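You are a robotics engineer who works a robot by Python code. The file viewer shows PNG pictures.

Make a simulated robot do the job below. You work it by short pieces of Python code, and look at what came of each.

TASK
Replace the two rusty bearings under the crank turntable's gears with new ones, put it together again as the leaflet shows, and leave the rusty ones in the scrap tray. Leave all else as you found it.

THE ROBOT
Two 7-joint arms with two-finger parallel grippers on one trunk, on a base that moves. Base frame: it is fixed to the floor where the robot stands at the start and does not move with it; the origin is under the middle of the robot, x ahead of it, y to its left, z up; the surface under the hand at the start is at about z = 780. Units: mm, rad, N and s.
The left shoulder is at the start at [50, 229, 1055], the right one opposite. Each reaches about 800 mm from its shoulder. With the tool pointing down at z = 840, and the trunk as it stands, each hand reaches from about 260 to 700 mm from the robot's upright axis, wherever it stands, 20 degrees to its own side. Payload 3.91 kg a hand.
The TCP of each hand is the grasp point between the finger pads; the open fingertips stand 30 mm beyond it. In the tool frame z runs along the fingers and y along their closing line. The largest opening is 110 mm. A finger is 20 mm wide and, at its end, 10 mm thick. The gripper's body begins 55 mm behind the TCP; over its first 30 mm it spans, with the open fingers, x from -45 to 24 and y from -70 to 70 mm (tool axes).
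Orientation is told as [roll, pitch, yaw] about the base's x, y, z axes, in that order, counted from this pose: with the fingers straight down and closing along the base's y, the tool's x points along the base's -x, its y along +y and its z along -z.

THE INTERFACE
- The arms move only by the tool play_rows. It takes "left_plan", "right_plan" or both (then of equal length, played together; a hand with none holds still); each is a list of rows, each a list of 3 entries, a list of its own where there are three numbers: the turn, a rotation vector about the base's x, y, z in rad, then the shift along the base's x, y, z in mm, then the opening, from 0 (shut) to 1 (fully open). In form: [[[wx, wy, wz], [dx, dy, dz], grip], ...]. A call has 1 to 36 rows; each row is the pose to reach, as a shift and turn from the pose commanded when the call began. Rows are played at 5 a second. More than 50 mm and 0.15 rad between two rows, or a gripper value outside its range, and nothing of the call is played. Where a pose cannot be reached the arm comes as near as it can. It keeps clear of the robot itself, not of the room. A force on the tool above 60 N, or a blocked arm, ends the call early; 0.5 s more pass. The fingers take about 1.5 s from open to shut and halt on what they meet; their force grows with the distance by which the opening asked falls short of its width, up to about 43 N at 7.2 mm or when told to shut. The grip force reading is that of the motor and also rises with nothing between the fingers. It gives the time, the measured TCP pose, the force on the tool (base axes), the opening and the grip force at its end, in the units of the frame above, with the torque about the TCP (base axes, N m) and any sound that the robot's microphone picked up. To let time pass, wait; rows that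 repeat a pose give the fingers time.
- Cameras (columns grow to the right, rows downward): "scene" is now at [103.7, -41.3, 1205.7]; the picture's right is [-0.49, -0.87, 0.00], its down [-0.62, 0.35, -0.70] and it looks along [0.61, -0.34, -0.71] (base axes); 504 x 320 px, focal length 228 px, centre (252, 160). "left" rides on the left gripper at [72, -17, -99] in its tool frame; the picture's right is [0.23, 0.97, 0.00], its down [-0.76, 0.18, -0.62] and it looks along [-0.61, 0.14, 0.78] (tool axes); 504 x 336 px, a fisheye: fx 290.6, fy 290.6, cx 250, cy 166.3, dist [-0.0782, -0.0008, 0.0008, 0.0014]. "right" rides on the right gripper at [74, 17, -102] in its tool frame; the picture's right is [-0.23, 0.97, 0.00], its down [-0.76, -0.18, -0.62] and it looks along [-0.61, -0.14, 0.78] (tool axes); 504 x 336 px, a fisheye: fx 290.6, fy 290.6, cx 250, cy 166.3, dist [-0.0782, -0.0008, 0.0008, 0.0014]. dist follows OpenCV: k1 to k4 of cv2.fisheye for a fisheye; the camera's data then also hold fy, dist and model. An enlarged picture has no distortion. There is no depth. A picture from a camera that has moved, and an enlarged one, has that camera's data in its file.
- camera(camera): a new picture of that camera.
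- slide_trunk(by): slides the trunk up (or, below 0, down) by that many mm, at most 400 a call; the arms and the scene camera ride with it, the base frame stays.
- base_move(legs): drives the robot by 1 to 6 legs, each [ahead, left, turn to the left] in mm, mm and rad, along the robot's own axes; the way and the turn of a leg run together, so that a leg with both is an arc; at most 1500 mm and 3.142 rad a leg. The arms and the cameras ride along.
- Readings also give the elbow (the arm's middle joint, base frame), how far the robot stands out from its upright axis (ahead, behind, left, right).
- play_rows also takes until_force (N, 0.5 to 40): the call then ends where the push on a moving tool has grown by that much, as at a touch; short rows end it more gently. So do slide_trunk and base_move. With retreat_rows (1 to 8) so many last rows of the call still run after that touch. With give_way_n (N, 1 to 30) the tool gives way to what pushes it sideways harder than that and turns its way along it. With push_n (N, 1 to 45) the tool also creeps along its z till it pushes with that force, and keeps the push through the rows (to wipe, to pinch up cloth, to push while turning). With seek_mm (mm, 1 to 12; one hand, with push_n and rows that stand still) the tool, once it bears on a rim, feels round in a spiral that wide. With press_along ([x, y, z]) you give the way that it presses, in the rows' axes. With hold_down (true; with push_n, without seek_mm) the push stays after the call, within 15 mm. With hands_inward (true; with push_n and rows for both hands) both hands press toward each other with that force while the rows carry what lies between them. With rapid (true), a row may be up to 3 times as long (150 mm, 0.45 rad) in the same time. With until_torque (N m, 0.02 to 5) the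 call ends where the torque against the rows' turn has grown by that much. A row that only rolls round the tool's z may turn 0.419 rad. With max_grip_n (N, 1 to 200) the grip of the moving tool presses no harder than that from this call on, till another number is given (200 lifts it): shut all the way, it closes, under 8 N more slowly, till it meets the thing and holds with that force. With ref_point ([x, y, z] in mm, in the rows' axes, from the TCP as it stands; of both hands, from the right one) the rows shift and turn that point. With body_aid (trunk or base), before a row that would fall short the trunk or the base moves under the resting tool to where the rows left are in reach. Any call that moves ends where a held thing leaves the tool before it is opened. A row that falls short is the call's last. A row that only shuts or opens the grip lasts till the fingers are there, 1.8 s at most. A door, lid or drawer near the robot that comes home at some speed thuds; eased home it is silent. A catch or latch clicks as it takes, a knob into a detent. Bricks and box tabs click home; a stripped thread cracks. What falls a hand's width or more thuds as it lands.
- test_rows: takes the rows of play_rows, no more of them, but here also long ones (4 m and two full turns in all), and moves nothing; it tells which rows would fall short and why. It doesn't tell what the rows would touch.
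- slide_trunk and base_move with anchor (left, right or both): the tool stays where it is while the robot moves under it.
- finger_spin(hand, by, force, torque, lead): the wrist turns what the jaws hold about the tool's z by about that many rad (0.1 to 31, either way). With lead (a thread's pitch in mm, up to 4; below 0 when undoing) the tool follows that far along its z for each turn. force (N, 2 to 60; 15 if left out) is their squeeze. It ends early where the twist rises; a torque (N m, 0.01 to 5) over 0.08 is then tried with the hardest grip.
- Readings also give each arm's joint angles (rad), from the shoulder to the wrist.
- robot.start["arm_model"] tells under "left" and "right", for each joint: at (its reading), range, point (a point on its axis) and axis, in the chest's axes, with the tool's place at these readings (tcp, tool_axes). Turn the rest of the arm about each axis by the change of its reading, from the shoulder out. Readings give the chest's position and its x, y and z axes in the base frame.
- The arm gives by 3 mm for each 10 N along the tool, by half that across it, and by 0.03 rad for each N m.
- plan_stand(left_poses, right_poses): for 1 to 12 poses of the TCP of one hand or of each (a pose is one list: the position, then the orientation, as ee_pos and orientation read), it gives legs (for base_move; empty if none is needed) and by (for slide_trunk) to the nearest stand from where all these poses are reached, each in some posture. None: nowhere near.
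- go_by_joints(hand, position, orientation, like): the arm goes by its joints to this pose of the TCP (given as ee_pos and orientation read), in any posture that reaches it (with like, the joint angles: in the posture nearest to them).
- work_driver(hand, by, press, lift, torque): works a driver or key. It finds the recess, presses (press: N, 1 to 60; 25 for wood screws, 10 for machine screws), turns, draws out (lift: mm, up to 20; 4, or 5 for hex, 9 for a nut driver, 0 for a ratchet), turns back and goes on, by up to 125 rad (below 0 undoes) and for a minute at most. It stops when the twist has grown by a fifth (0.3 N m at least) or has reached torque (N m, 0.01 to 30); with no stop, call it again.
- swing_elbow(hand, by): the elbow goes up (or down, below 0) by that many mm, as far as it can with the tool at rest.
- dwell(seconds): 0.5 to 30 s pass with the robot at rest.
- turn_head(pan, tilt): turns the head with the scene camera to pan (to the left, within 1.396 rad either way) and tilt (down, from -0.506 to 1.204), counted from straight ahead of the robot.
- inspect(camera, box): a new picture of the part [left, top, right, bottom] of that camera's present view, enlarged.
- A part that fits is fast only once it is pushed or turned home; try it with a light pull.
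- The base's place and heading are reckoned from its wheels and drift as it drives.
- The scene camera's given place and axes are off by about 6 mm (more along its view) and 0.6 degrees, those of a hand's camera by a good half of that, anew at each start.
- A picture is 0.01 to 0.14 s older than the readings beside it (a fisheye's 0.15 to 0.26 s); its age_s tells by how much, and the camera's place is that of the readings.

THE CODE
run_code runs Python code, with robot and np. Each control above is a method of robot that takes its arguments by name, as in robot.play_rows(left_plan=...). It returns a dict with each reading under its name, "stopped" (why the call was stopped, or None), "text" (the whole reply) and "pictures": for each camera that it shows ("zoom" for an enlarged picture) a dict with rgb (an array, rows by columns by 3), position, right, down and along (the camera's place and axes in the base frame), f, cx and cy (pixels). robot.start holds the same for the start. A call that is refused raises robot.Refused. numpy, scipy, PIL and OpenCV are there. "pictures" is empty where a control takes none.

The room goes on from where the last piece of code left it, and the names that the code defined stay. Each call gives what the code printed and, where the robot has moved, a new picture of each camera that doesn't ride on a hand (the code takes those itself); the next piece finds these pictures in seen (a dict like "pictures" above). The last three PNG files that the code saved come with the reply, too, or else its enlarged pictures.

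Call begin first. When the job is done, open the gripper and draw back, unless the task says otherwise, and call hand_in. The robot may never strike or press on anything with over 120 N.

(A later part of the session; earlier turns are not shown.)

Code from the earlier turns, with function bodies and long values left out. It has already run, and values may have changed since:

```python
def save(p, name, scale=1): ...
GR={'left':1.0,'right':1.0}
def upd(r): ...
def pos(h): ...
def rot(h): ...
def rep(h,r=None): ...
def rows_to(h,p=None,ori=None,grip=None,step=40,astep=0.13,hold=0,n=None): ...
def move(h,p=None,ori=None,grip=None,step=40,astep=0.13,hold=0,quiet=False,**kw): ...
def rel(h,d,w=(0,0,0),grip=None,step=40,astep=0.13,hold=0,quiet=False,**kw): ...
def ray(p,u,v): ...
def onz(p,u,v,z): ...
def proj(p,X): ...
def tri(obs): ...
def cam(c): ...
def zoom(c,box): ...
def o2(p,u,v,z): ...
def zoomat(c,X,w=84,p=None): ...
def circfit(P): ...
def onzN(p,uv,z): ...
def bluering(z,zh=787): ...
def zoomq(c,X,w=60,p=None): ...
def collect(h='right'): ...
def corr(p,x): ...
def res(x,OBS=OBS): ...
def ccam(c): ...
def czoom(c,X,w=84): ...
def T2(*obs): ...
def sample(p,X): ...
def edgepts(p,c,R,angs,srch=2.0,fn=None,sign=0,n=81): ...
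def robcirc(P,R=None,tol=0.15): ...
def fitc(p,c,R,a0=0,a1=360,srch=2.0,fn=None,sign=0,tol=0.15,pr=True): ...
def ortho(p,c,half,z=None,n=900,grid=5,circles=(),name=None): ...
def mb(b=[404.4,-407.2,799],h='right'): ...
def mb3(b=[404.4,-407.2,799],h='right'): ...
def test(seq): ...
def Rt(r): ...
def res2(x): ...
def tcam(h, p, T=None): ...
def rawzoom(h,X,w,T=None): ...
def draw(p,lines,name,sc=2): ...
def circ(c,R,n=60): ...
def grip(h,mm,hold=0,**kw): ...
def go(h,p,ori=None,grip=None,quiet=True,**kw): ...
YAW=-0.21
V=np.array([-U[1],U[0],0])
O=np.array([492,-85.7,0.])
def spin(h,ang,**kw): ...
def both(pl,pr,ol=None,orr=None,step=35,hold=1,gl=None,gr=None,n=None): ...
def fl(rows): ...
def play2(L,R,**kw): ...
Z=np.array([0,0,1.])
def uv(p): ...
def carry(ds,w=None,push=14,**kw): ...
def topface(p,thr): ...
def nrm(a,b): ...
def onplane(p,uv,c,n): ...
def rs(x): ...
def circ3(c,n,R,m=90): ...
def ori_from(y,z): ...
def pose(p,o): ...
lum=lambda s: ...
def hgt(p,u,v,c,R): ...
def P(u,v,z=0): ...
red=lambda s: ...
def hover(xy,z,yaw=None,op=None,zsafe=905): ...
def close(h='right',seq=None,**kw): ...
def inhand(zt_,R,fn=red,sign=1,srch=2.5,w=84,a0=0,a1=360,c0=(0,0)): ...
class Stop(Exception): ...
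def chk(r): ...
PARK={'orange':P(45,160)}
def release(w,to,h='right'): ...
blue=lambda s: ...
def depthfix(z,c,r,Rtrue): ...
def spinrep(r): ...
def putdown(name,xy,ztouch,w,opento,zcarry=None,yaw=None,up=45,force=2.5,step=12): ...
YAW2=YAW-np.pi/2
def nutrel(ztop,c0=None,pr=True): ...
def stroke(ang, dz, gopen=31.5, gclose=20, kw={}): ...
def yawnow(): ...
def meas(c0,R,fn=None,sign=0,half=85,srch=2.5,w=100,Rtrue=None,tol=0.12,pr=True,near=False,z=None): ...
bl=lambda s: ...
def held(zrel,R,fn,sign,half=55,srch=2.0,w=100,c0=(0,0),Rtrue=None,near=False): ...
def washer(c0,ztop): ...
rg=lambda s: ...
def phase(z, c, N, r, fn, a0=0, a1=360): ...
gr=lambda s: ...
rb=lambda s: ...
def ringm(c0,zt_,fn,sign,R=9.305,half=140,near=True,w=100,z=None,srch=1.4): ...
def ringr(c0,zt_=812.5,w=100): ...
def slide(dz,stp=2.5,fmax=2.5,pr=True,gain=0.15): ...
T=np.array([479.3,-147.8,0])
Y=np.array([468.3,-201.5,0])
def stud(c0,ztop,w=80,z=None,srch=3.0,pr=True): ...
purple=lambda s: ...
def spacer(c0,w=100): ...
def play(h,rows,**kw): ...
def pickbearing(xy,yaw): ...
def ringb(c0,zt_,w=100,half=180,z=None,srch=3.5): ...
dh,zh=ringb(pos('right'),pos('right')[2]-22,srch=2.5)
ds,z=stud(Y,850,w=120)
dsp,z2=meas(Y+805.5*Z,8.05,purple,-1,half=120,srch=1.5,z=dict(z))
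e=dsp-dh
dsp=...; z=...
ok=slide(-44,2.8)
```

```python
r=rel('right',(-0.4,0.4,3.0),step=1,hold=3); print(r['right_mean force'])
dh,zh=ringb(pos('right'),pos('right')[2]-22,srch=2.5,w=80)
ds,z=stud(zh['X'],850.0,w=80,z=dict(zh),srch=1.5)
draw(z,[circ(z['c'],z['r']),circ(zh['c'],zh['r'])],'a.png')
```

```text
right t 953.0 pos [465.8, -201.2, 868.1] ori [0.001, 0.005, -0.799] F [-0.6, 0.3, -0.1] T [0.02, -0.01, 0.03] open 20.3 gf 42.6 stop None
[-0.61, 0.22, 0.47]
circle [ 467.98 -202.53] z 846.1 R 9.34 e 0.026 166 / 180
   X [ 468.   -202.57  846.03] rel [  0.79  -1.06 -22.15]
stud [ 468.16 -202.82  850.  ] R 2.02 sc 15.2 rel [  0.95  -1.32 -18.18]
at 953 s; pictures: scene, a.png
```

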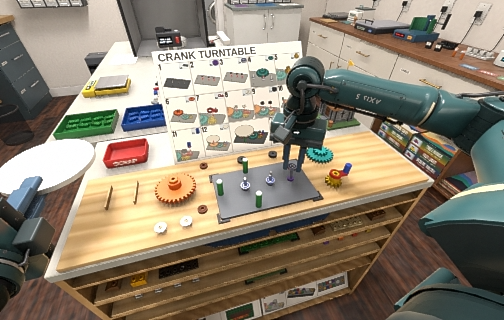

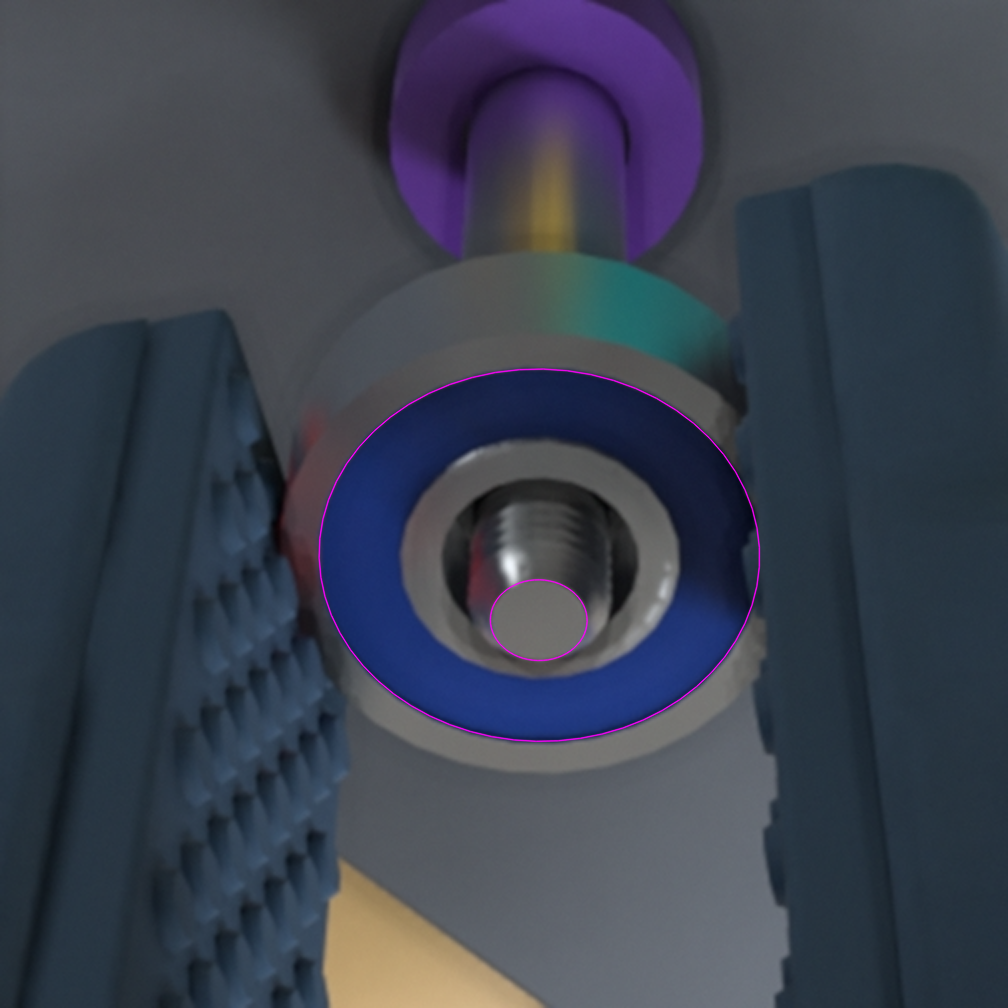

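```python
ok=slide(-28,2.8)
if ok:
    r=rel('right',(0,0,-10),step=0.6,until_force=6)
    if r['stopped'] and abs(pos('right')[2]-834.6)<2:
        release(22,33); rel('right',(0,0,55),step=6,hold=2)
        go('right',T+885*Z,[0,0,YAW],grip=80/110)
        z=rawzoom('right',T+815*Z,230); save(z,'a.png',2)
        BR={}
        for n,c in (('O',O),('T',T),('Y',Y)):
            d,z=ringb(c,812.5,half=115,srch=2); BR[n]=z['X']
        print(uv(BR['O']),uv(BR['T']),uv(BR['Y']))
save(zoomat('scene',T+820*Z,84),'b.png',2)
```

```text
-2.8 [466.5, -200.4, 866.5] [0.13 0.83 0.18] [-0.01, 0.01, -0.03]
-5.6 [466.6, -200.0, 864.2] [ 0.15  0.82 -0.02] [0.01, -0.03, -0.03]
-8.4 [465.0, -200.5, 860.5] [0.52 2.29 0.68] [0.09, 0.02, -0.04]
-11.2 [466.6, -200.6, 859.2] [-1.61  3.    0.76] [0.03, 0.04, -0.03]
-14.0 [466.1, -201.7, 856.2] [-0.16  0.31 -0.23] [-0.01, 0.0, -0.05]
-16.8 [466.1, -199.2, 851.5] [-0.31  0.04  0.25] [0.0, 0.02, -0.01]
-19.6 [465.9, -200.1, 849.9] [-0.08  0.27  0.26] [0.0, 0.0, 0.02]
-22.4 [467.1, -201.8, 847.6] [ 0.39  1.58 -0.2 ] [0.02, -0.07, -0.02]
-25.2 [465.5, -199.7, 844.1] [ 0.91 -0.22  0.32] [-0.02, -0.03, -0.02]
-28.0 [465.2, -200.3, 841.5] [-0.41 -0.28  0.35] [-0.05, -0.01, 0.0]
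right t 969.4 pos [466.1, -200.4, 835.5] ori [-0.002, 0.005, -0.801] F [0.1, 0.4, 0.1] T [0.04, 0.04, 0.0] open 20.3 gf 42.3 stop stopped in row 14 (right hand): the force on the tool changed by as much as was asked; the commanded pose now lies on the row's line, as far along as the tool got
right t 970.7 pos [466.2, -200.3, 835.5] ori [-0.002, 0.005, -0.801] F [-0.4, -0.6, 0.1] T [-0.02, 0.01, 0.01] open 33.1 gf 0.1 stop None
right t 973.2 pos [466.9, -200.7, 891.4] ori [-0.002, 0.005, -0.801] F [0.2, 0.8, -0.7] T [0.03, -0.01, 0.0] open 33.1 gf 0.0 stop None
circle [492.8  -86.37] z 812.5 R 9.32 e 0.033 113 / 116
   X [493.05 -86.29 811.99] rel [ 13.08  61.2  -71.36]
circle [ 479.56 -148.95] z 812.5 R 9.32 e 0.030 115 / 116
   X [ 479.81 -149.08  811.89] rel [ -0.16  -1.58 -71.45]
circle [ 467.89 -202.4 ] z 812.5 R 9.36 e 0.034 108 / 116
   X [ 467.81 -202.29  812.72] rel [-12.17 -54.8  -70.62]
[  1.15  -0.36 811.99] [  1.03 -64.53 811.89] [   0.17 -119.07  812.72]
at 975 s; pictures: scene, a.png, b.png
```

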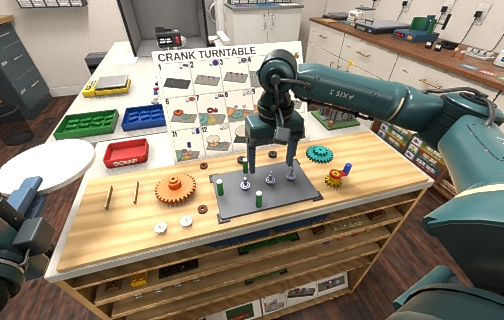

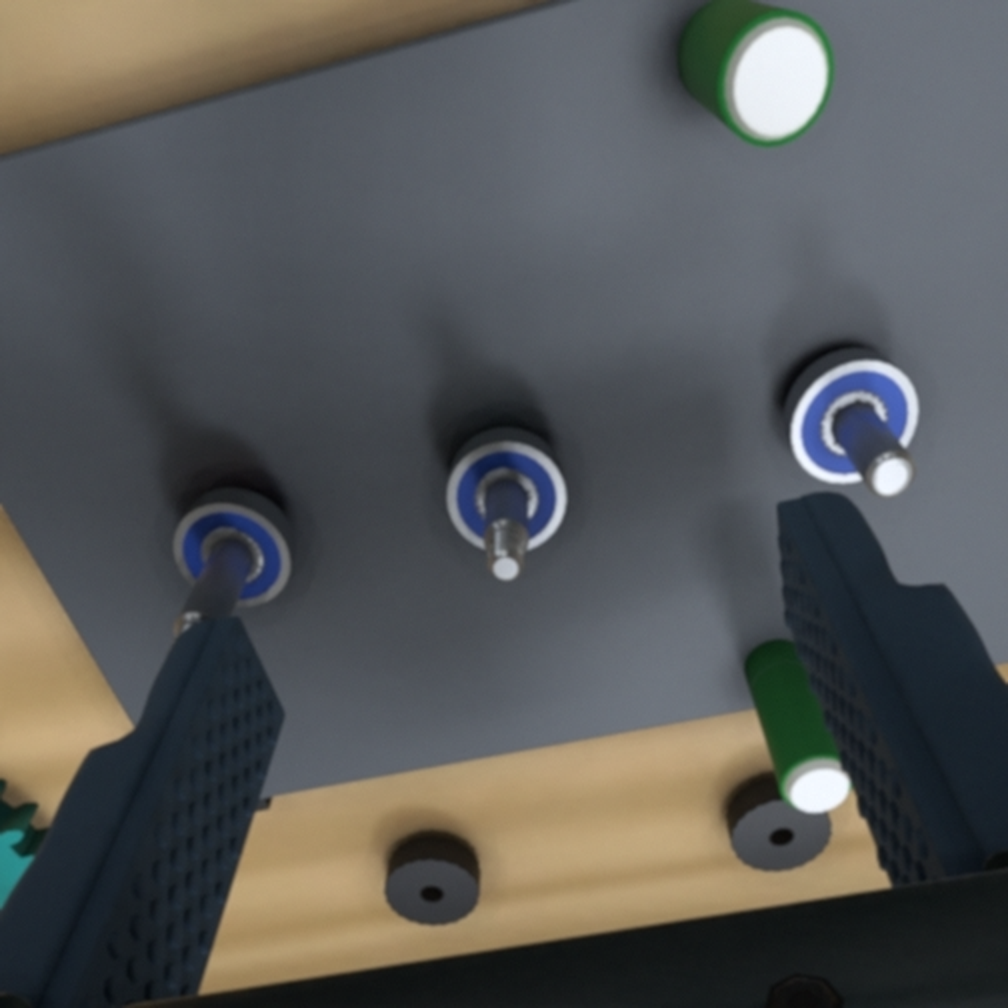

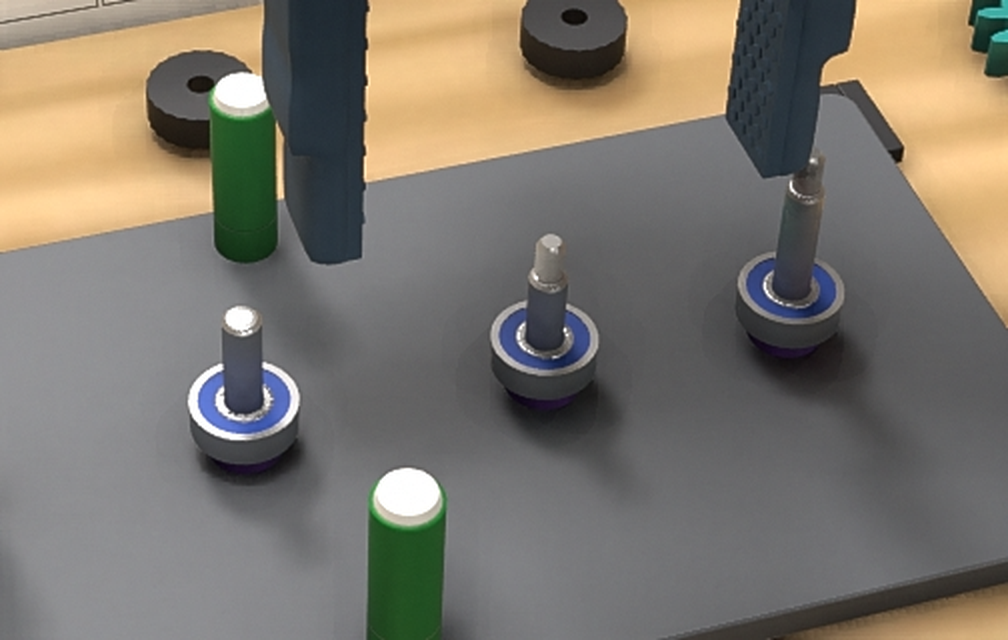

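```python
OFF={'TO':BR['T']-BR['O'],'YT':BR['Y']-BR['T']}
def hole(c0,zt_,R=4.4,fn=lum,sign=1,srch=2.2,w=80):
    return meas(np.r_[c0[:2],zt_],R,fn,sign,half=180,srch=srch,w=w,tol=0.1)
gch=lambda s:s[:,1]
hover(PARK['teal'],870,yaw=YAW,op=52,zsafe=895)
d,z=hole(PARK['teal'],814.5,fn=gch,srch=3); c=z['X'].copy()
rel('right',(d[0],d[1],835.3-z['tcp'][2]),step=4,hold=2,until_force=3)
d,z=hole(c,814.5,fn=gch)
if np.linalg.norm(d[:2])>0.8: rel('right',(d[0],d[1],0),hold=2); d,z=hole(c,814.5,fn=gch)
close(seq=[46,42,38,34])
chk(rel('right',(0,0,65),step=5,hold=2))
dh,z=hole(pos('right'),pos('right')[2]-20.8,fn=gch); save(z,'a.png',2)
```

```text
right t 979.6 pos [510.6, -340.1, 869.2] ori [-0.001, 0.003, -0.209] F [0.0, -0.2, -0.6] T [0.0, 0.0, -0.02] open 52.2 gf 0.0 stop None
circle [ 514.27 -338.35] z 814.5 R 4.38 e 0.020 180 / 180
   X [ 514.27 -338.35  814.5 ] rel [  2.81   1.81 -55.17]
right t 982.0 pos [514.0, -338.1, 835.2] ori [-0.001, 0.003, -0.209] F [-0.2, 0.3, 0.3] T [0.0, -0.01, -0.01] open 52.2 gf 0.0 stop None
circle [ 513.82 -337.44] z 814.5 R 4.38 e 0.015 180 / 180
   X [ 513.82 -337.44  814.5 ] rel [ -1.04   0.37 -20.47]
right t 982.7 pos [511.9, -340.4, 835.6] ori [-0.001, 0.001, -0.209] F [-0.5, 0.0, -0.1] T [0.02, 0.01, 0.01] open 52.2 gf 0.1 stop None
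circle [ 513.39 -339.11] z 814.5 R 4.42 e 0.016 180 / 180
   X [ 513.39 -339.11  814.5 ] rel [ -0.02   0.13 -21.7 ]
right t 984.6 pos [512.1, -340.3, 835.7] ori [-0.001, 0.0, -0.214] F [-0.1, 0.2, 1.0] T [0.01, -0.04, -0.04] open 39.3 gf 41.7 stop None
   mean [-0.21, 0.1, 0.17]
right t 987.7 pos [514.0, -339.4, 901.1] ori [-0.001, 0.0, -0.214] F [0.5, -0.4, -0.7] T [-0.02, 0.0, 0.01] open 39.3 gf 41.6 stop None
circle [ 512.26 -338.18] z 880.3000000000001 R 4.21 e 0.019 163 / 180
   X [ 512.26 -338.18  880.3 ] rel [ -2.38   1.04 -20.19]
at 988 s; pictures: scene, a.png
```

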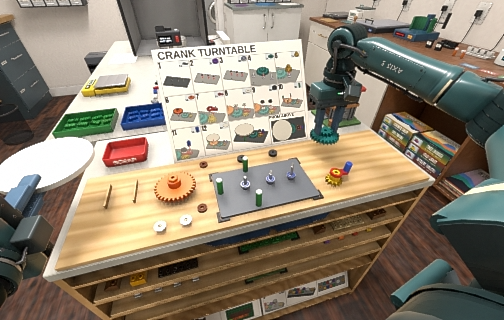

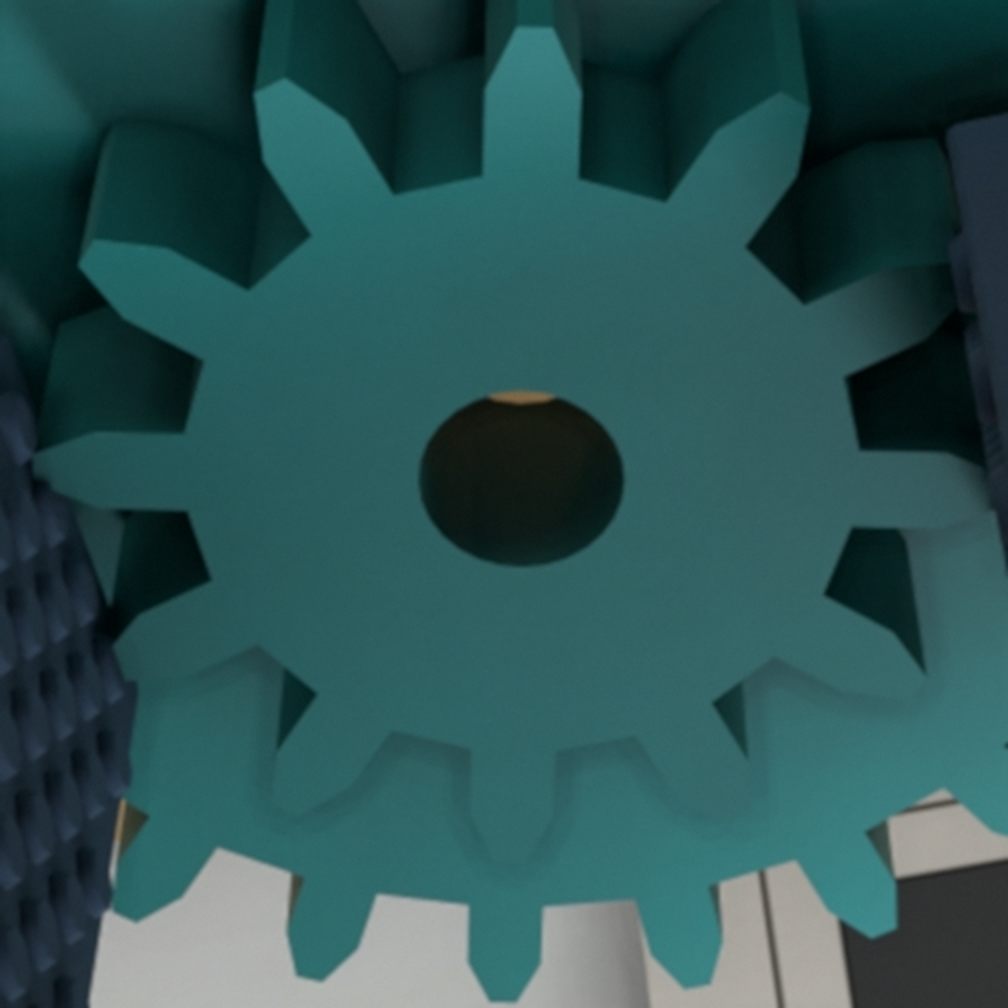

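```python
def hh(zrel,fn,R=4.4,sign=1,srch=2.5,c0=(0,0)):
    z=rawzoom('right',np.array([0,0,zrel]),80,T=np.zeros(3))
    return meas(np.array([c0[0],c0[1],zrel]),R,fn,sign,half=180,srch=srch,z=z,Rtrue=R,tol=0.1)
dh,z=hh(-24,gch)
chk(rel('right',(0,0,-54),step=3,hold=2))
dh,z=hh(-24,gch)
r=rel('right',(0,0,-14),step=0.6,until_force=3)
dh,z=hh(-24,gch)
```

```text
circle [-0.27 -0.04] z -24.0 R 4.34 e 0.019 162 / 180
   X [  0.74  -0.55 -25.79] rel [  0.74  -0.55 -25.79]
right t 992.0 pos [513.3, -339.1, 845.4] ori [-0.002, 0.001, -0.215] F [-0.2, 0.4, -0.7] T [-0.01, -0.02, 0.04] open 39.3 gf 41.5 stop None
circle [-0.29 -0.06] z -24.0 R 4.35 e 0.018 180 / 180
   X [  0.58  -0.5  -25.55] rel [  0.58  -0.5  -25.55]
right t 995.6 pos [511.9, -339.7, 838.9] ori [-0.002, 0.001, -0.215] F [0.5, 0.0, 0.6] T [0.05, -0.02, 0.01] open 39.3 gf 41.4 stop stopped in row 15 (right hand): the force on the tool changed by as much as was asked; the commanded pose now lies on the row's line, as far along as the tool got
circle [-0.29 -0.06] z -24.0 R 4.35 e 0.019 180 / 180
   X [  0.58  -0.5  -25.55] rel [  0.58  -0.5  -25.55]
at 996 s; pictures: scene, 1304_zoom.png, 1307_zoom.png, 1310_zoom.png
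```

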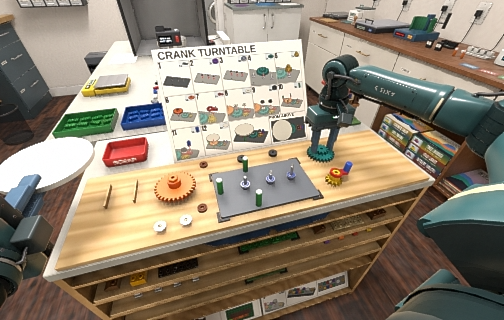

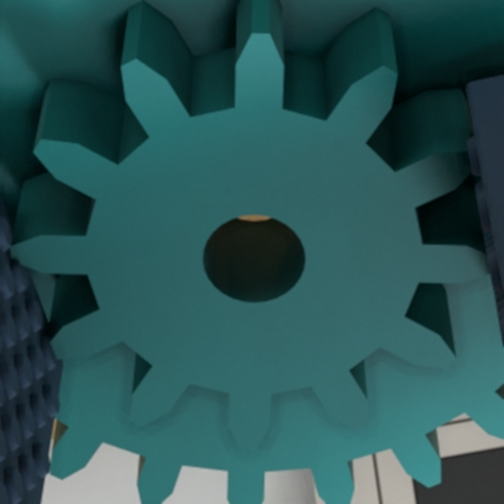

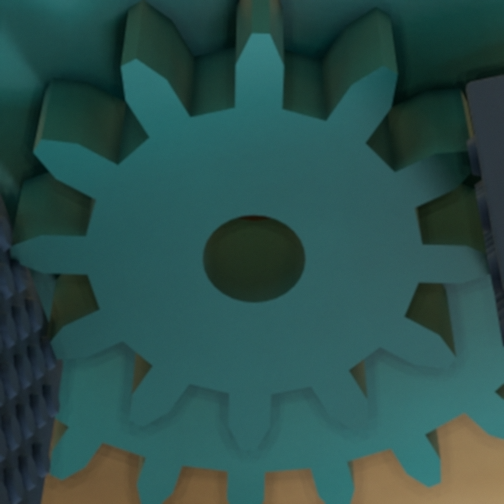

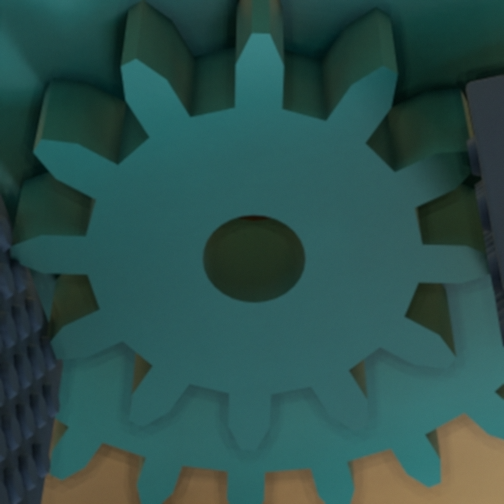

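```python
release(40,50)
r=rel('right',(0,0,-7),step=0.6,until_force=2.5)
rel('right',(0,0,0.7),hold=1,quiet=True)
dh,z=hh(-20,gch)
close(seq=[46,42,38,34])
dh,z=hh(-20,gch)
chk(rel('right',(0,0,5),step=1,hold=2)); dh,z=hh(-20,gch)
chk(rel('right',(0,0,30),step=2.5,hold=2)); dh,z=hh(-20,gch)
chk(rel('right',(0,0,33),step=2.5,hold=2)); dh,z=hh(-20,gch)
```

```text
right t 996.7 pos [512.1, -337.9, 839.9] ori [-0.001, -0.001, -0.213] F [-0.5, 0.1, -0.6] T [0.02, -0.01, 0.0] open 50.4 gf 0.1 stop None
right t 999.3 pos [513.5, -340.2, 832.9] ori [-0.001, -0.001, -0.213] F [-0.1, 1.1, -0.7] T [-0.01, 0.02, 0.01] open 50.4 gf 0.0 stop None
circle [ 0.36 -0.4 ] z -20.0 R 4.46 e 0.016 180 / 180
   X [ -0.64   0.1  -18.3 ] rel [ -0.64   0.1  -18.3 ]
right t 1001.8 pos [513.6, -340.2, 832.9] ori [-0.001, -0.001, -0.213] F [0.1, -0.1, 0.2] T [0.01, 0.03, 0.0] open 39.0 gf 42.6 stop None
   mean [-0.19, 0.07, 0.15]
circle [ 0.31 -0.53] z -20.0 R 4.46 e 0.018 180 / 180
   X [ -0.75   0.   -18.21] rel [ -0.75   0.   -18.21]
right t 1003.3 pos [514.5, -338.5, 838.2] ori [-0.001, -0.001, -0.213] F [0.5, 0.0, -0.2] T [-0.01, 0.01, 0.03] open 39.0 gf 42.7 stop None
circle [ 0.31 -0.52] z -20.0 R 4.46 e 0.017 180 / 180
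   X [ -0.71  -0.01 -18.26] rel [ -0.71  -0.01 -18.26]
right t 1006.2 pos [513.7, -339.0, 868.9] ori [0.001, -0.001, -0.213] F [-0.2, -0.8, 0.2] T [0.03, 0.03, 0.01] open 39.0 gf 42.2 stop None
circle [ 0.32 -0.49] z -20.0 R 4.45 e 0.020 168 / 180
   X [ -0.47  -0.09 -18.64] rel [ -0.47  -0.09 -18.64]
right t 1009.5 pos [513.7, -340.0, 901.9] ori [0.001, -0.001, -0.213] F [0.0, -0.2, -1.2] T [-0.01, 0.0, -0.01] open 39.0 gf 41.9 stop None
circle [ 0.32 -0.49] z -20.0 R 4.45 e 0.023 168 / 180
   X [ -0.45  -0.1  -18.68] rel [ -0.45  -0.1  -18.68]
at 1010 s; pictures: scene, 1322_zoom.png, 1325_zoom.png, 1328_zoom.png
```

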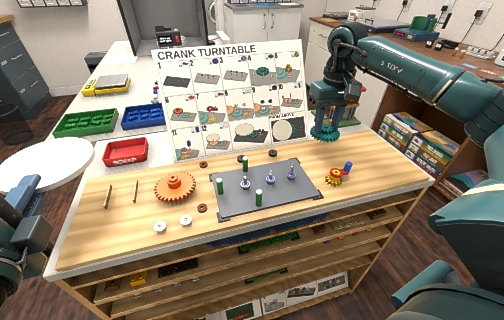

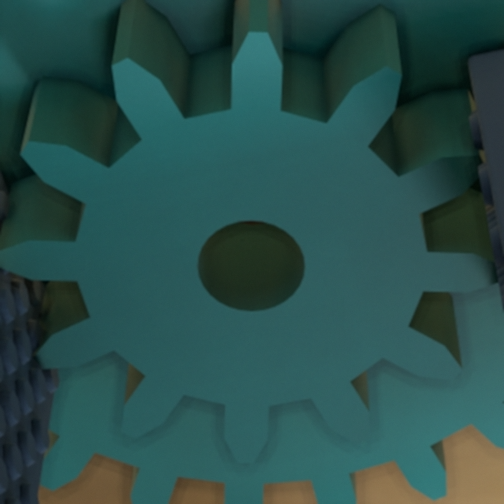

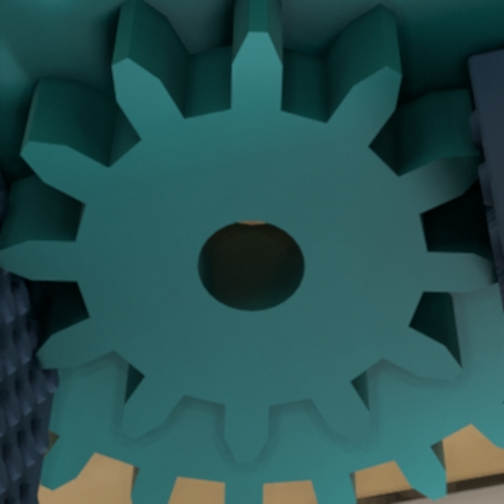

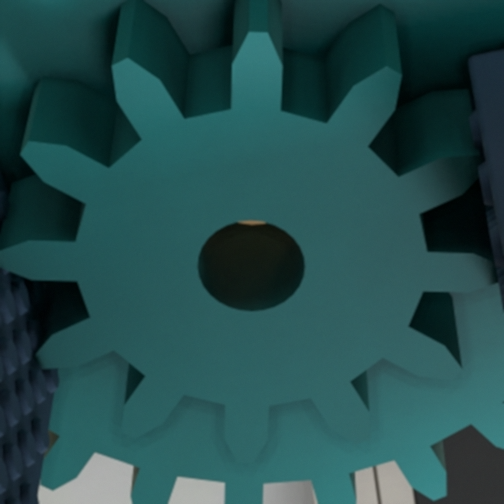

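```python
T=np.array([479.3,-148.3,0])
chk(move('right',T+902*Z,[0,0,YAW],step=8,hold=2))
chk(rel('right',(0,0,-16),step=3,hold=2))
dh,z=hh(-18.5,gch)
def aimT():
    dO,z=ringb(O,812.5,half=115,srch=2.5)
    t=dO+OFF['TO']; print('T rel',t,'err',t-dh); return t-dh,z
e,z=aimT(); save(rawzoom('right',T+830*Z,230),'a.png',2)
if np.linalg.norm(e[:2])>0.7: rel('right',(e[0],e[1],0),hold=2); e,z=aimT()
```

```text
right t 1015.0 pos [477.3, -147.0, 900.2] ori [-0.001, -0.001, -0.213] F [0.9, 0.0, -0.8] T [-0.01, 0.0, -0.02] open 39.0 gf 42.6 stop None
right t 1016.7 pos [478.1, -148.2, 884.8] ori [-0.001, -0.001, -0.213] F [-0.8, -0.7, -0.5] T [-0.01, -0.01, 0.03] open 39.0 gf 42.5 stop None
circle [-0.55 -0.09] z -18.5 R 4.41 e 0.033 168 / 180
   X [ -0.67  -0.03 -18.3 ] rel [ -0.67  -0.03 -18.3 ]
circle [492.85 -86.4 ] z 812.5 R 9.32 e 0.035 115 / 116
   X [493.1  -86.33 811.99] rel [ 13.65  60.72 -73.44]
T rel [  0.41  -2.06 -73.54] err [  1.07  -2.04 -55.23]
right t 1017.4 pos [479.8, -150.2, 885.9] ori [-0.001, -0.001, -0.213] F [0.5, 0.1, -0.3] T [0.01, 0.0, 0.02] open 39.0 gf 42.0 stop None
circle [494.03 -86.68] z 812.5 R 9.34 e 0.036 112 / 116
   X [494.11 -86.65 812.33] rel [ 12.91  62.9  -73.3 ]
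T rel [ -0.33   0.11 -73.39] err [  0.33   0.14 -55.09]
at 1017 s; pictures: scene, a.png
```

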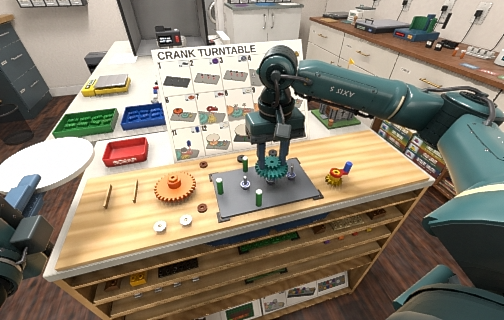

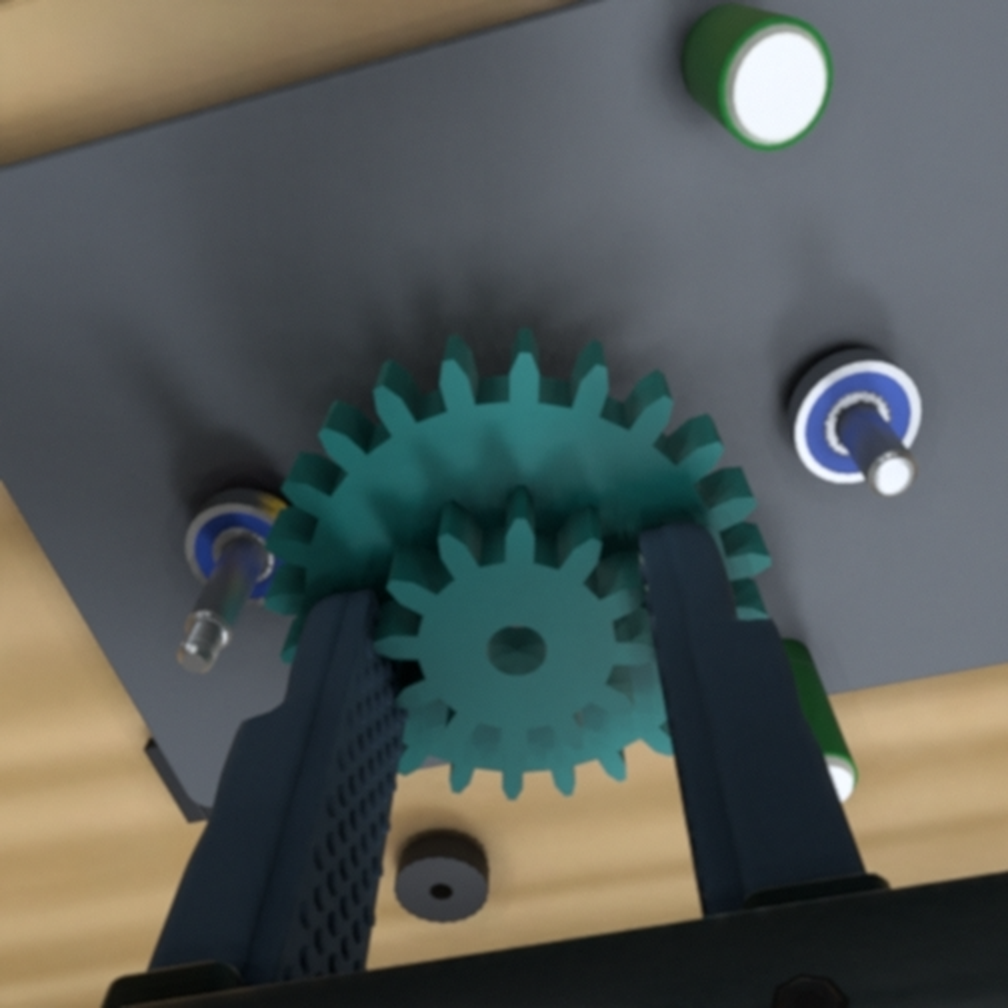

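```python
def insert(zend,stp=2.5,fmax=2.8,tries=5,margin=2.0):
    # lower till TCP z ~ zend+margin; on resistance back off and shift along the side force
    lat=np.zeros(2); t=0; zc=pos('right')[2]
    while zc>zend+margin+0.3:
        dz=-min(stp,zc-zend-margin)
        r=chk(rel('right',(lat[0],lat[1],dz),step=1.0,hold=3,quiet=True)); zc+=dz
        F=np.array(r['right_mean force']); zc=0.7*zc+0.3*(pos('right')[2]-0.3*max(F[2],0))
        print('%.1f'%zc,r['right_ee_pos'],F,r['right_wrist_torque'])
        lat=np.where(np.abs(F[:2])>0.8,F[:2]*0.15,0)
        if F[2]>fmax+0.4*np.linalg.norm(F[:2]):
            t+=1; fl_=np.linalg.norm(F[:2])
            if t>tries or fl_<0.5: print('resistance'); return False
            s_=F[:2]/fl_*0.55; up=0.3*F[2]+0.5
            r=chk(rel('right',(s_[0],s_[1],up),step=1.0,hold=3,quiet=True)); zc+=up; lat=np.zeros(2)
            print('   eased',s_,r['right_ee_pos'],r['right_mean force'])
    return True
ok=insert(845.7)
if ok: r=rel('right',(0,0,-6),step=0.6,until_force=6)
save(zoomat('scene',T+820*Z,84),'b.png',2)
save(rawzoom('right',T+825*Z,200),'a.png',2)
```

```text
883.2 [480.7, -148.9, 882.8] [ 0.   -0.24 -0.84] [0.01, 0.02, 0.02]
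880.7 [481.3, -149.2, 880.6] [ 0.08  0.04 -0.31] [-0.01, 0.0, 0.0]
877.9 [479.1, -149.6, 877.4] [-0.03  0.19 -0.38] [0.01, -0.03, -0.01]
875.5 [480.7, -149.8, 875.7] [ 0.37  0.02 -0.24] [-0.02, -0.01, 0.0]
873.2 [480.4, -147.7, 873.7] [-0.09  0.29 -0.7 ] [0.01, 0.02, -0.02]
870.4 [479.9, -149.7, 869.6] [-0.15  0.12 -0.21] [0.0, -0.03, 0.03]
867.8 [479.4, -149.4, 867.7] [-0.15  0.03 -0.27] [0.0, 0.05, -0.01]
865.1 [479.3, -150.1, 864.7] [ 0.    0.35 -0.5 ] [0.02, -0.01, -0.01]
862.7 [480.3, -150.4, 863.0] [-0.21  0.66  0.21] [0.05, 0.01, -0.02]
860.1 [479.8, -149.5, 860.0] [-2.39  0.9   1.01] [0.07, 0.09, 0.04]
858.0 [478.7, -151.0, 858.9] [-0.36  1.51  0.13] [0.05, -0.02, 0.01]
855.4 [478.5, -149.4, 855.1] [-0.32  0.45 -0.3 ] [0.0, 0.0, -0.02]
853.1 [479.6, -149.4, 853.7] [ 0.04  0.24 -0.47] [-0.02, 0.02, 0.0]
850.8 [480.2, -148.7, 851.2] [-1.71 -1.11  0.05] [-0.02, 0.06, -0.02]
848.2 [478.9, -149.5, 847.9] [-0.22 -0.14 -0.73] [-0.01, -0.01, -0.02]
847.3 [479.7, -149.7, 846.4] [ 0.   -0.26 -0.21] [-0.01, -0.01, 0.05]
right t 1040.3 pos [478.6, -149.2, 845.6] ori [-0.002, 0.0, -0.212] F [0.4, 0.8, 0.8] T [-0.03, -0.02, 0.01] open 39.0 gf 42.5 stop stopped in row 10 (right hand): the force on the tool changed by as much as was asked; the commanded pose now lies on the row's line, as far along as the tool got
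at 1040 s; pictures: scene, b.png, a.png
```

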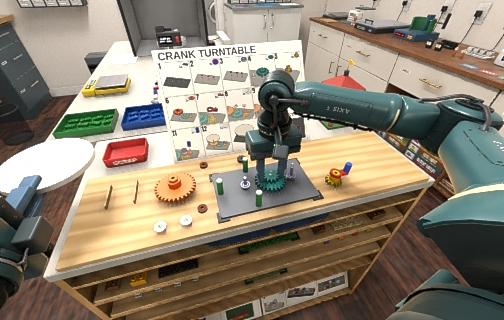

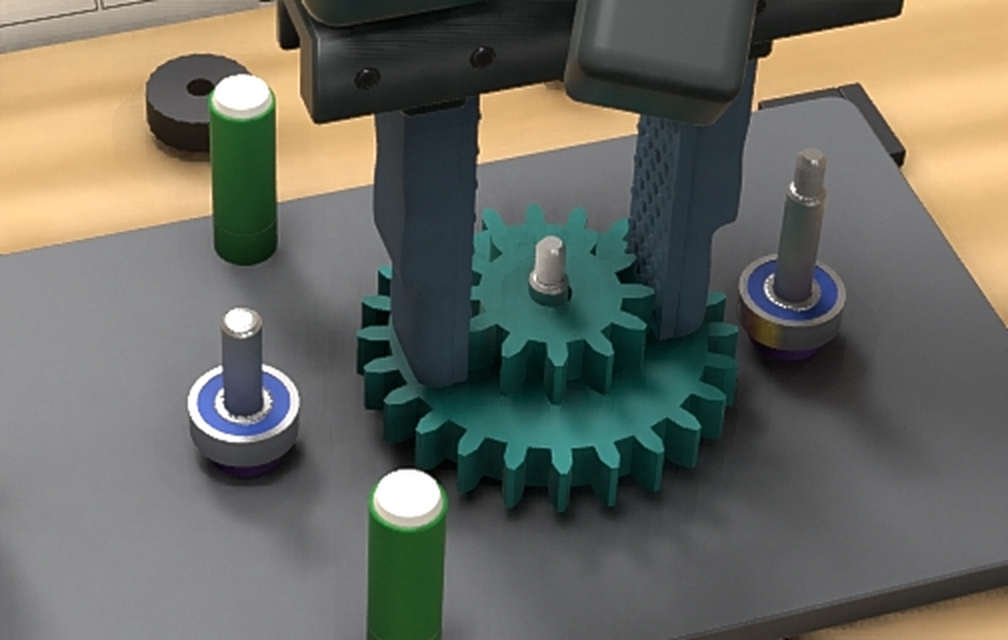

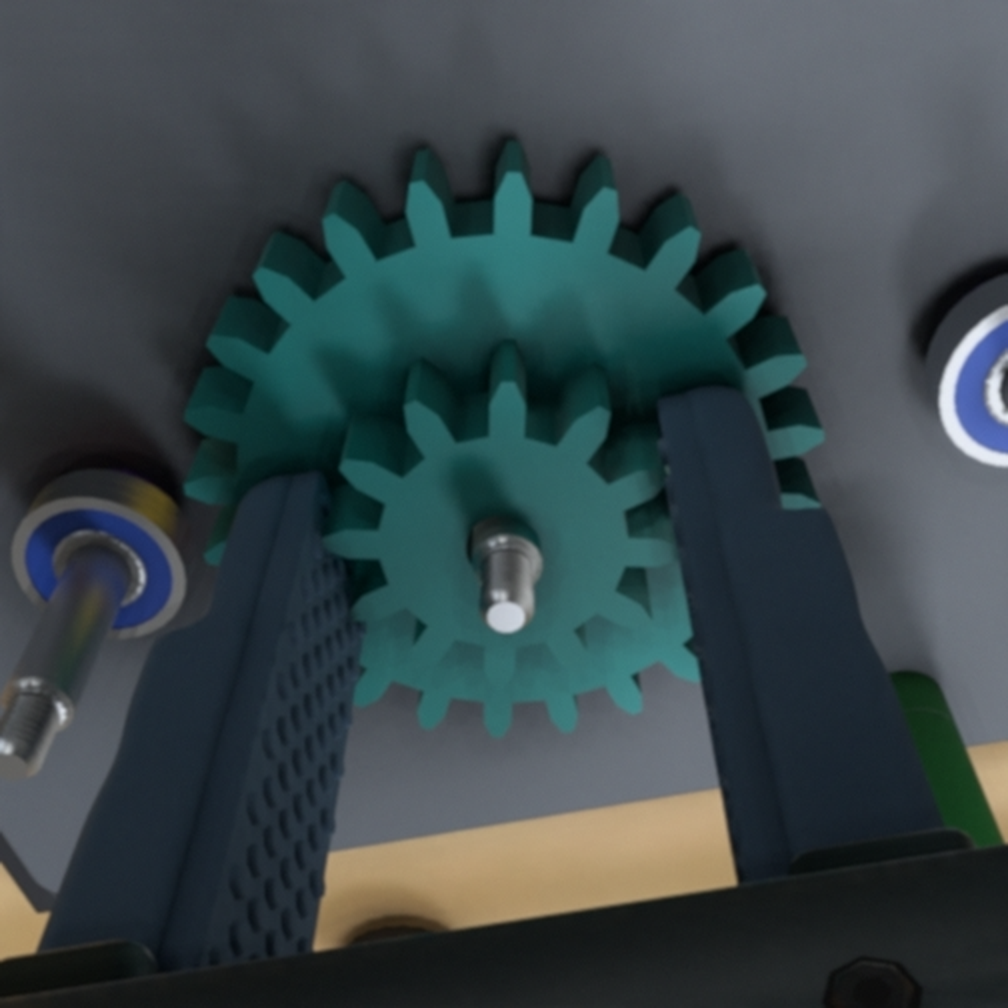

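```python
release(40,52); rel('right',(0,0,40),step=6,hold=2)
ds,z=stud(T,840.3)
z=rawzoom('right',T+825*Z,190)
cT=z['tcp']+ds
print('teal big phase',phase(z,np.r_[cT[:2],816.3],24,36,gr), 'small',phase(z,np.r_[cT[:2],827.3],12,18,gr,110,230))
hover(PARK['yellow'],885,yaw=YAW2,op=52,zsafe=900)
d,z=hole(PARK['yellow'],824,fn=red,srch=3); c=z['X'].copy(); draw(z,[circ(z['c'],z['r'])],'a.png')
```

```text
right t 1042.0 pos [478.6, -149.2, 845.5] ori [-0.002, 0.002, -0.212] F [-0.1, 0.0, -0.7] T [0.01, -0.04, -0.03] open 52.5 gf 0.1 stop None
right t 1043.9 pos [478.4, -148.7, 885.1] ori [-0.002, 0.002, -0.212] F [0.8, 0.0, 0.1] T [0.03, -0.01, -0.02] open 52.5 gf 0.1 stop None
stud [ 479.67 -148.24  840.3 ] R 2.03 sc 8.9 rel [ -0.34  -0.02 -45.22]
teal big phase (np.float64(3.008088948112292), np.float64(15.807837652516412)) small (np.float64(4.42984538315065), np.float64(13.331140574304593))
right t 1048.7 pos [411.6, -292.7, 883.8] ori [0.002, -0.007, -1.777] F [0.0, 0.3, 0.2] T [0.04, 0.0, 0.0] open 52.5 gf 0.1 stop None
circle [ 412.99 -296.  ] z 824.0 R 4.37 e 0.043 156 / 180
   X [ 412.99 -296.    824.  ] rel [  0.27  -3.01 -60.33]
at 1049 s; pictures: scene, a.png
```

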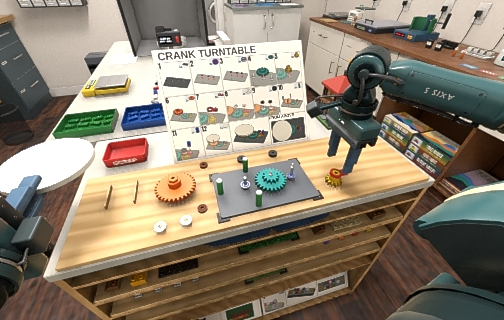

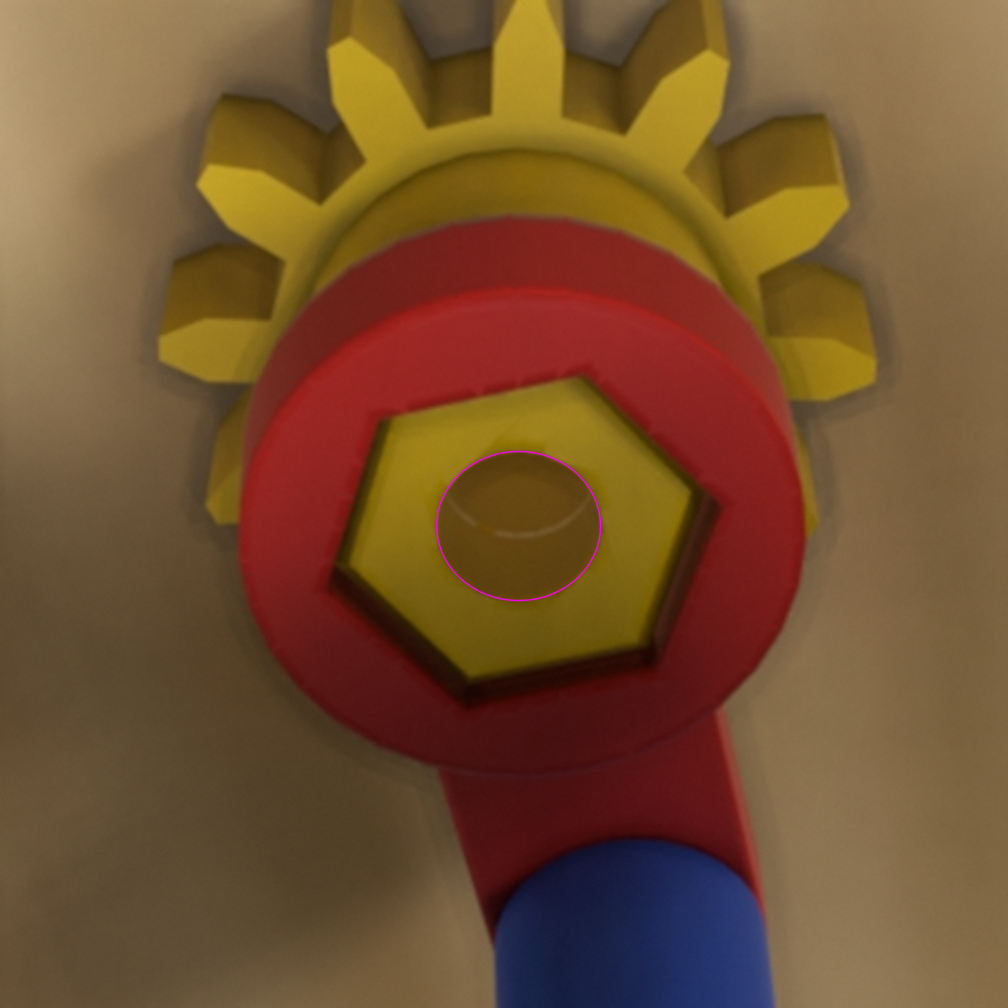

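```python
rel('right',(d[0],d[1],828-z['tcp'][2]),step=4,hold=2,until_force=3)
d,z=hole(c,824,fn=red)
rel('right',(d[0],d[1],0),hold=1,quiet=True)
r=rel('right',(0,0,-5.5),step=0.6,until_force=2.5)
dh,z=hh(1,red)
close(seq=[46,42,38,34])
dh,z=hh(1,red)
chk(rel('right',(0,0,5),step=1,hold=2,quiet=True))
chk(rel('right',(0,0,66),step=2.5,hold=2)); dh,z=hh(1,red); draw(z,[circ(z['c'],z['r'])],'a.png')
```

```text
right t 1052.3 pos [412.0, -297.0, 826.3] ori [0.002, -0.007, -1.777] F [0.1, 1.4, 0.3] T [0.01, -0.02, -0.02] open 52.5 gf 0.0 stop None
circle [ 413.07 -296.39] z 824.0 R 4.27 e 0.044 108 / 180
   X [ 413.07 -296.39  824.  ] rel [ 0.29  0.09 -2.97]
right t 1055.0 pos [414.4, -296.9, 823.6] ori [0.002, -0.007, -1.777] F [-0.7, 0.0, -0.7] T [-0.02, 0.0, 0.0] open 52.5 gf 0.1 stop None
circle [-0.61  1.05] z 1.0 R 4.23 e 0.045 97 / 180
   X [-2.08 -1.88 -3.16] rel [-2.08 -1.88 -3.16]
right t 1057.0 pos [414.0, -296.5, 823.6] ori [0.001, -0.005, -1.778] F [-0.6, 0.4, -0.2] T [0.02, -0.04, 0.0] open 39.1 gf 42.7 stop None
   mean [0.01, 0.05, 0.17]
circle [-0.04  0.3 ] z 1.0 R 4.41 e 0.049 77 / 180
   X [0.04 0.46 1.23] rel [0.04 0.46 1.23]
right t 1064.4 pos [414.6, -295.0, 892.6] ori [0.0, -0.004, -1.776] F [0.5, -0.9, -0.3] T [-0.02, -0.01, -0.02] open 39.1 gf 42.2 stop None
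circle [-0.24 -0.05] z 1.0 R 4.41 e 0.034 169 / 180
   X [-0.17  0.1   1.21] rel [-0.17  0.1   1.21]
at 1064 s; pictures: scene, a.png
```

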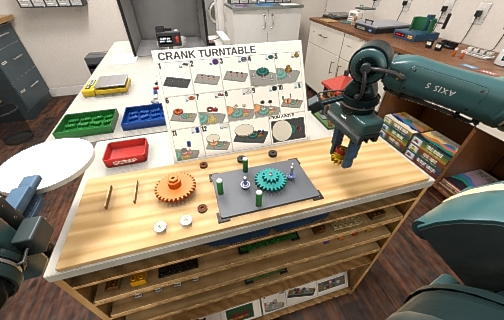

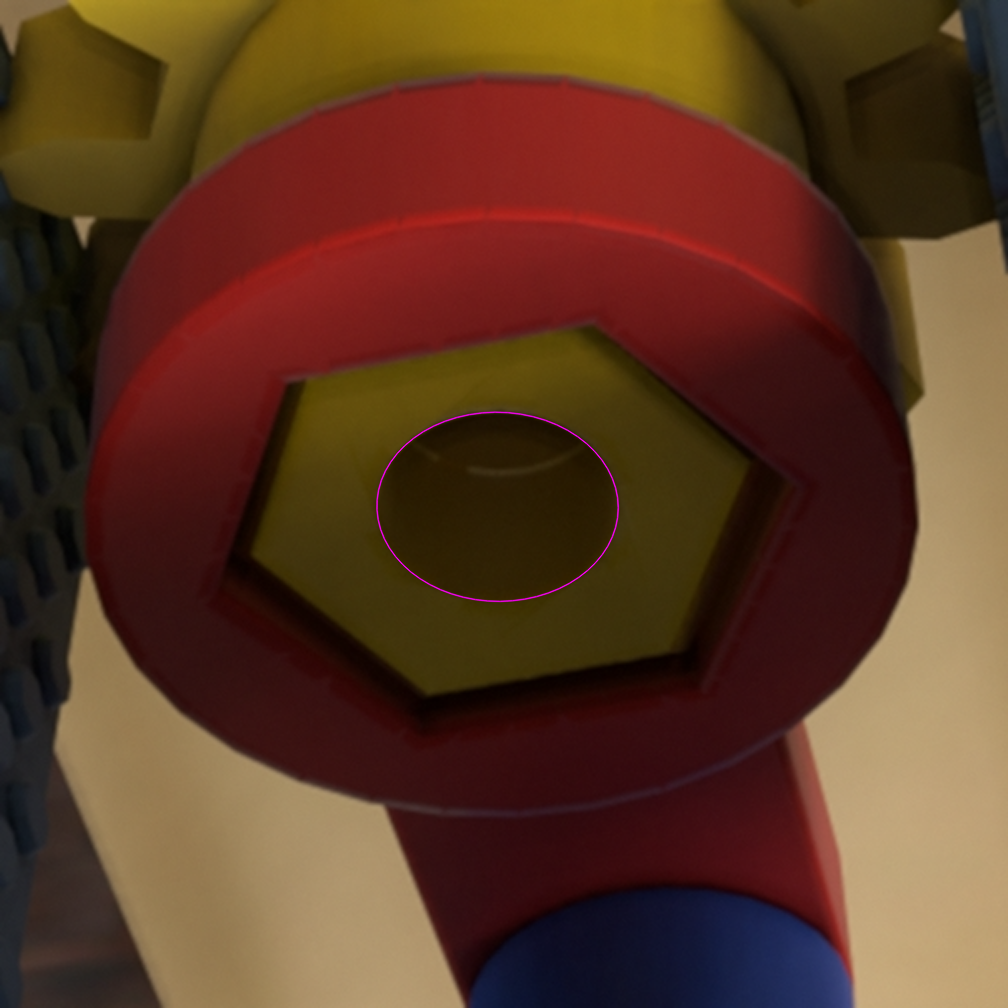

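```python
Y=np.array([467.5,-201.8,0])
chk(move('right',Y+893*Z,[0,0,YAW2],step=8,hold=2))
dh,z=hh(1,red)
dY,z=ringb(Y,812.5,half=100,srch=2.5,w=100)
ds,z1=stud(T,840.3); print('Y via T',ds+OFF['YT'])
z=rawzoom('right',pos('right')-25*Z+25*V,200)
yel=lambda s:s[:,0]+s[:,1]-2*s[:,2]
print('yellow phase',phase(z,z['tcp']+dh-[0,0,21],12,18,lum,20,140), 'teal',phase(z,np.r_[(z['tcp']+ds)[:2],816.3],24,36,gr,180,345))
draw(z,[circ(z['tcp']+dY,9.35),circ(z['tcp']+dh-[0,0,21],21)],'a.png')
```

```text
right t 1067.7 pos [464.2, -203.3, 893.2] ori [0.002, 0.001, -1.788] F [0.2, -0.3, -0.7] T [0.04, 0.01, -0.01] open 39.1 gf 42.8 stop None
circle [-0.24 -0.07] z 1.0 R 4.40 e 0.036 174 / 180
   X [-0.21  0.01  1.1 ] rel [-0.21  0.01  1.1 ]
circle [ 465.89 -202.11] z 812.5 R 9.37 e 0.027 100 / 100
   X [ 465.98 -201.93  812.99] rel [  0.81   1.34 -80.84]
stud [ 477.85 -148.5   840.3 ] R 2.01 sc 9.5 rel [ 12.68  54.76 -53.53]
Y via T [  0.67   1.55 -52.7 ]
yellow phase (np.float64(1.8945096948133358), np.float64(51.267661976007844)) teal (np.float64(2.4407948038202276), np.float64(24.92148424809841))
at 1068 s; pictures: scene, a.png
```

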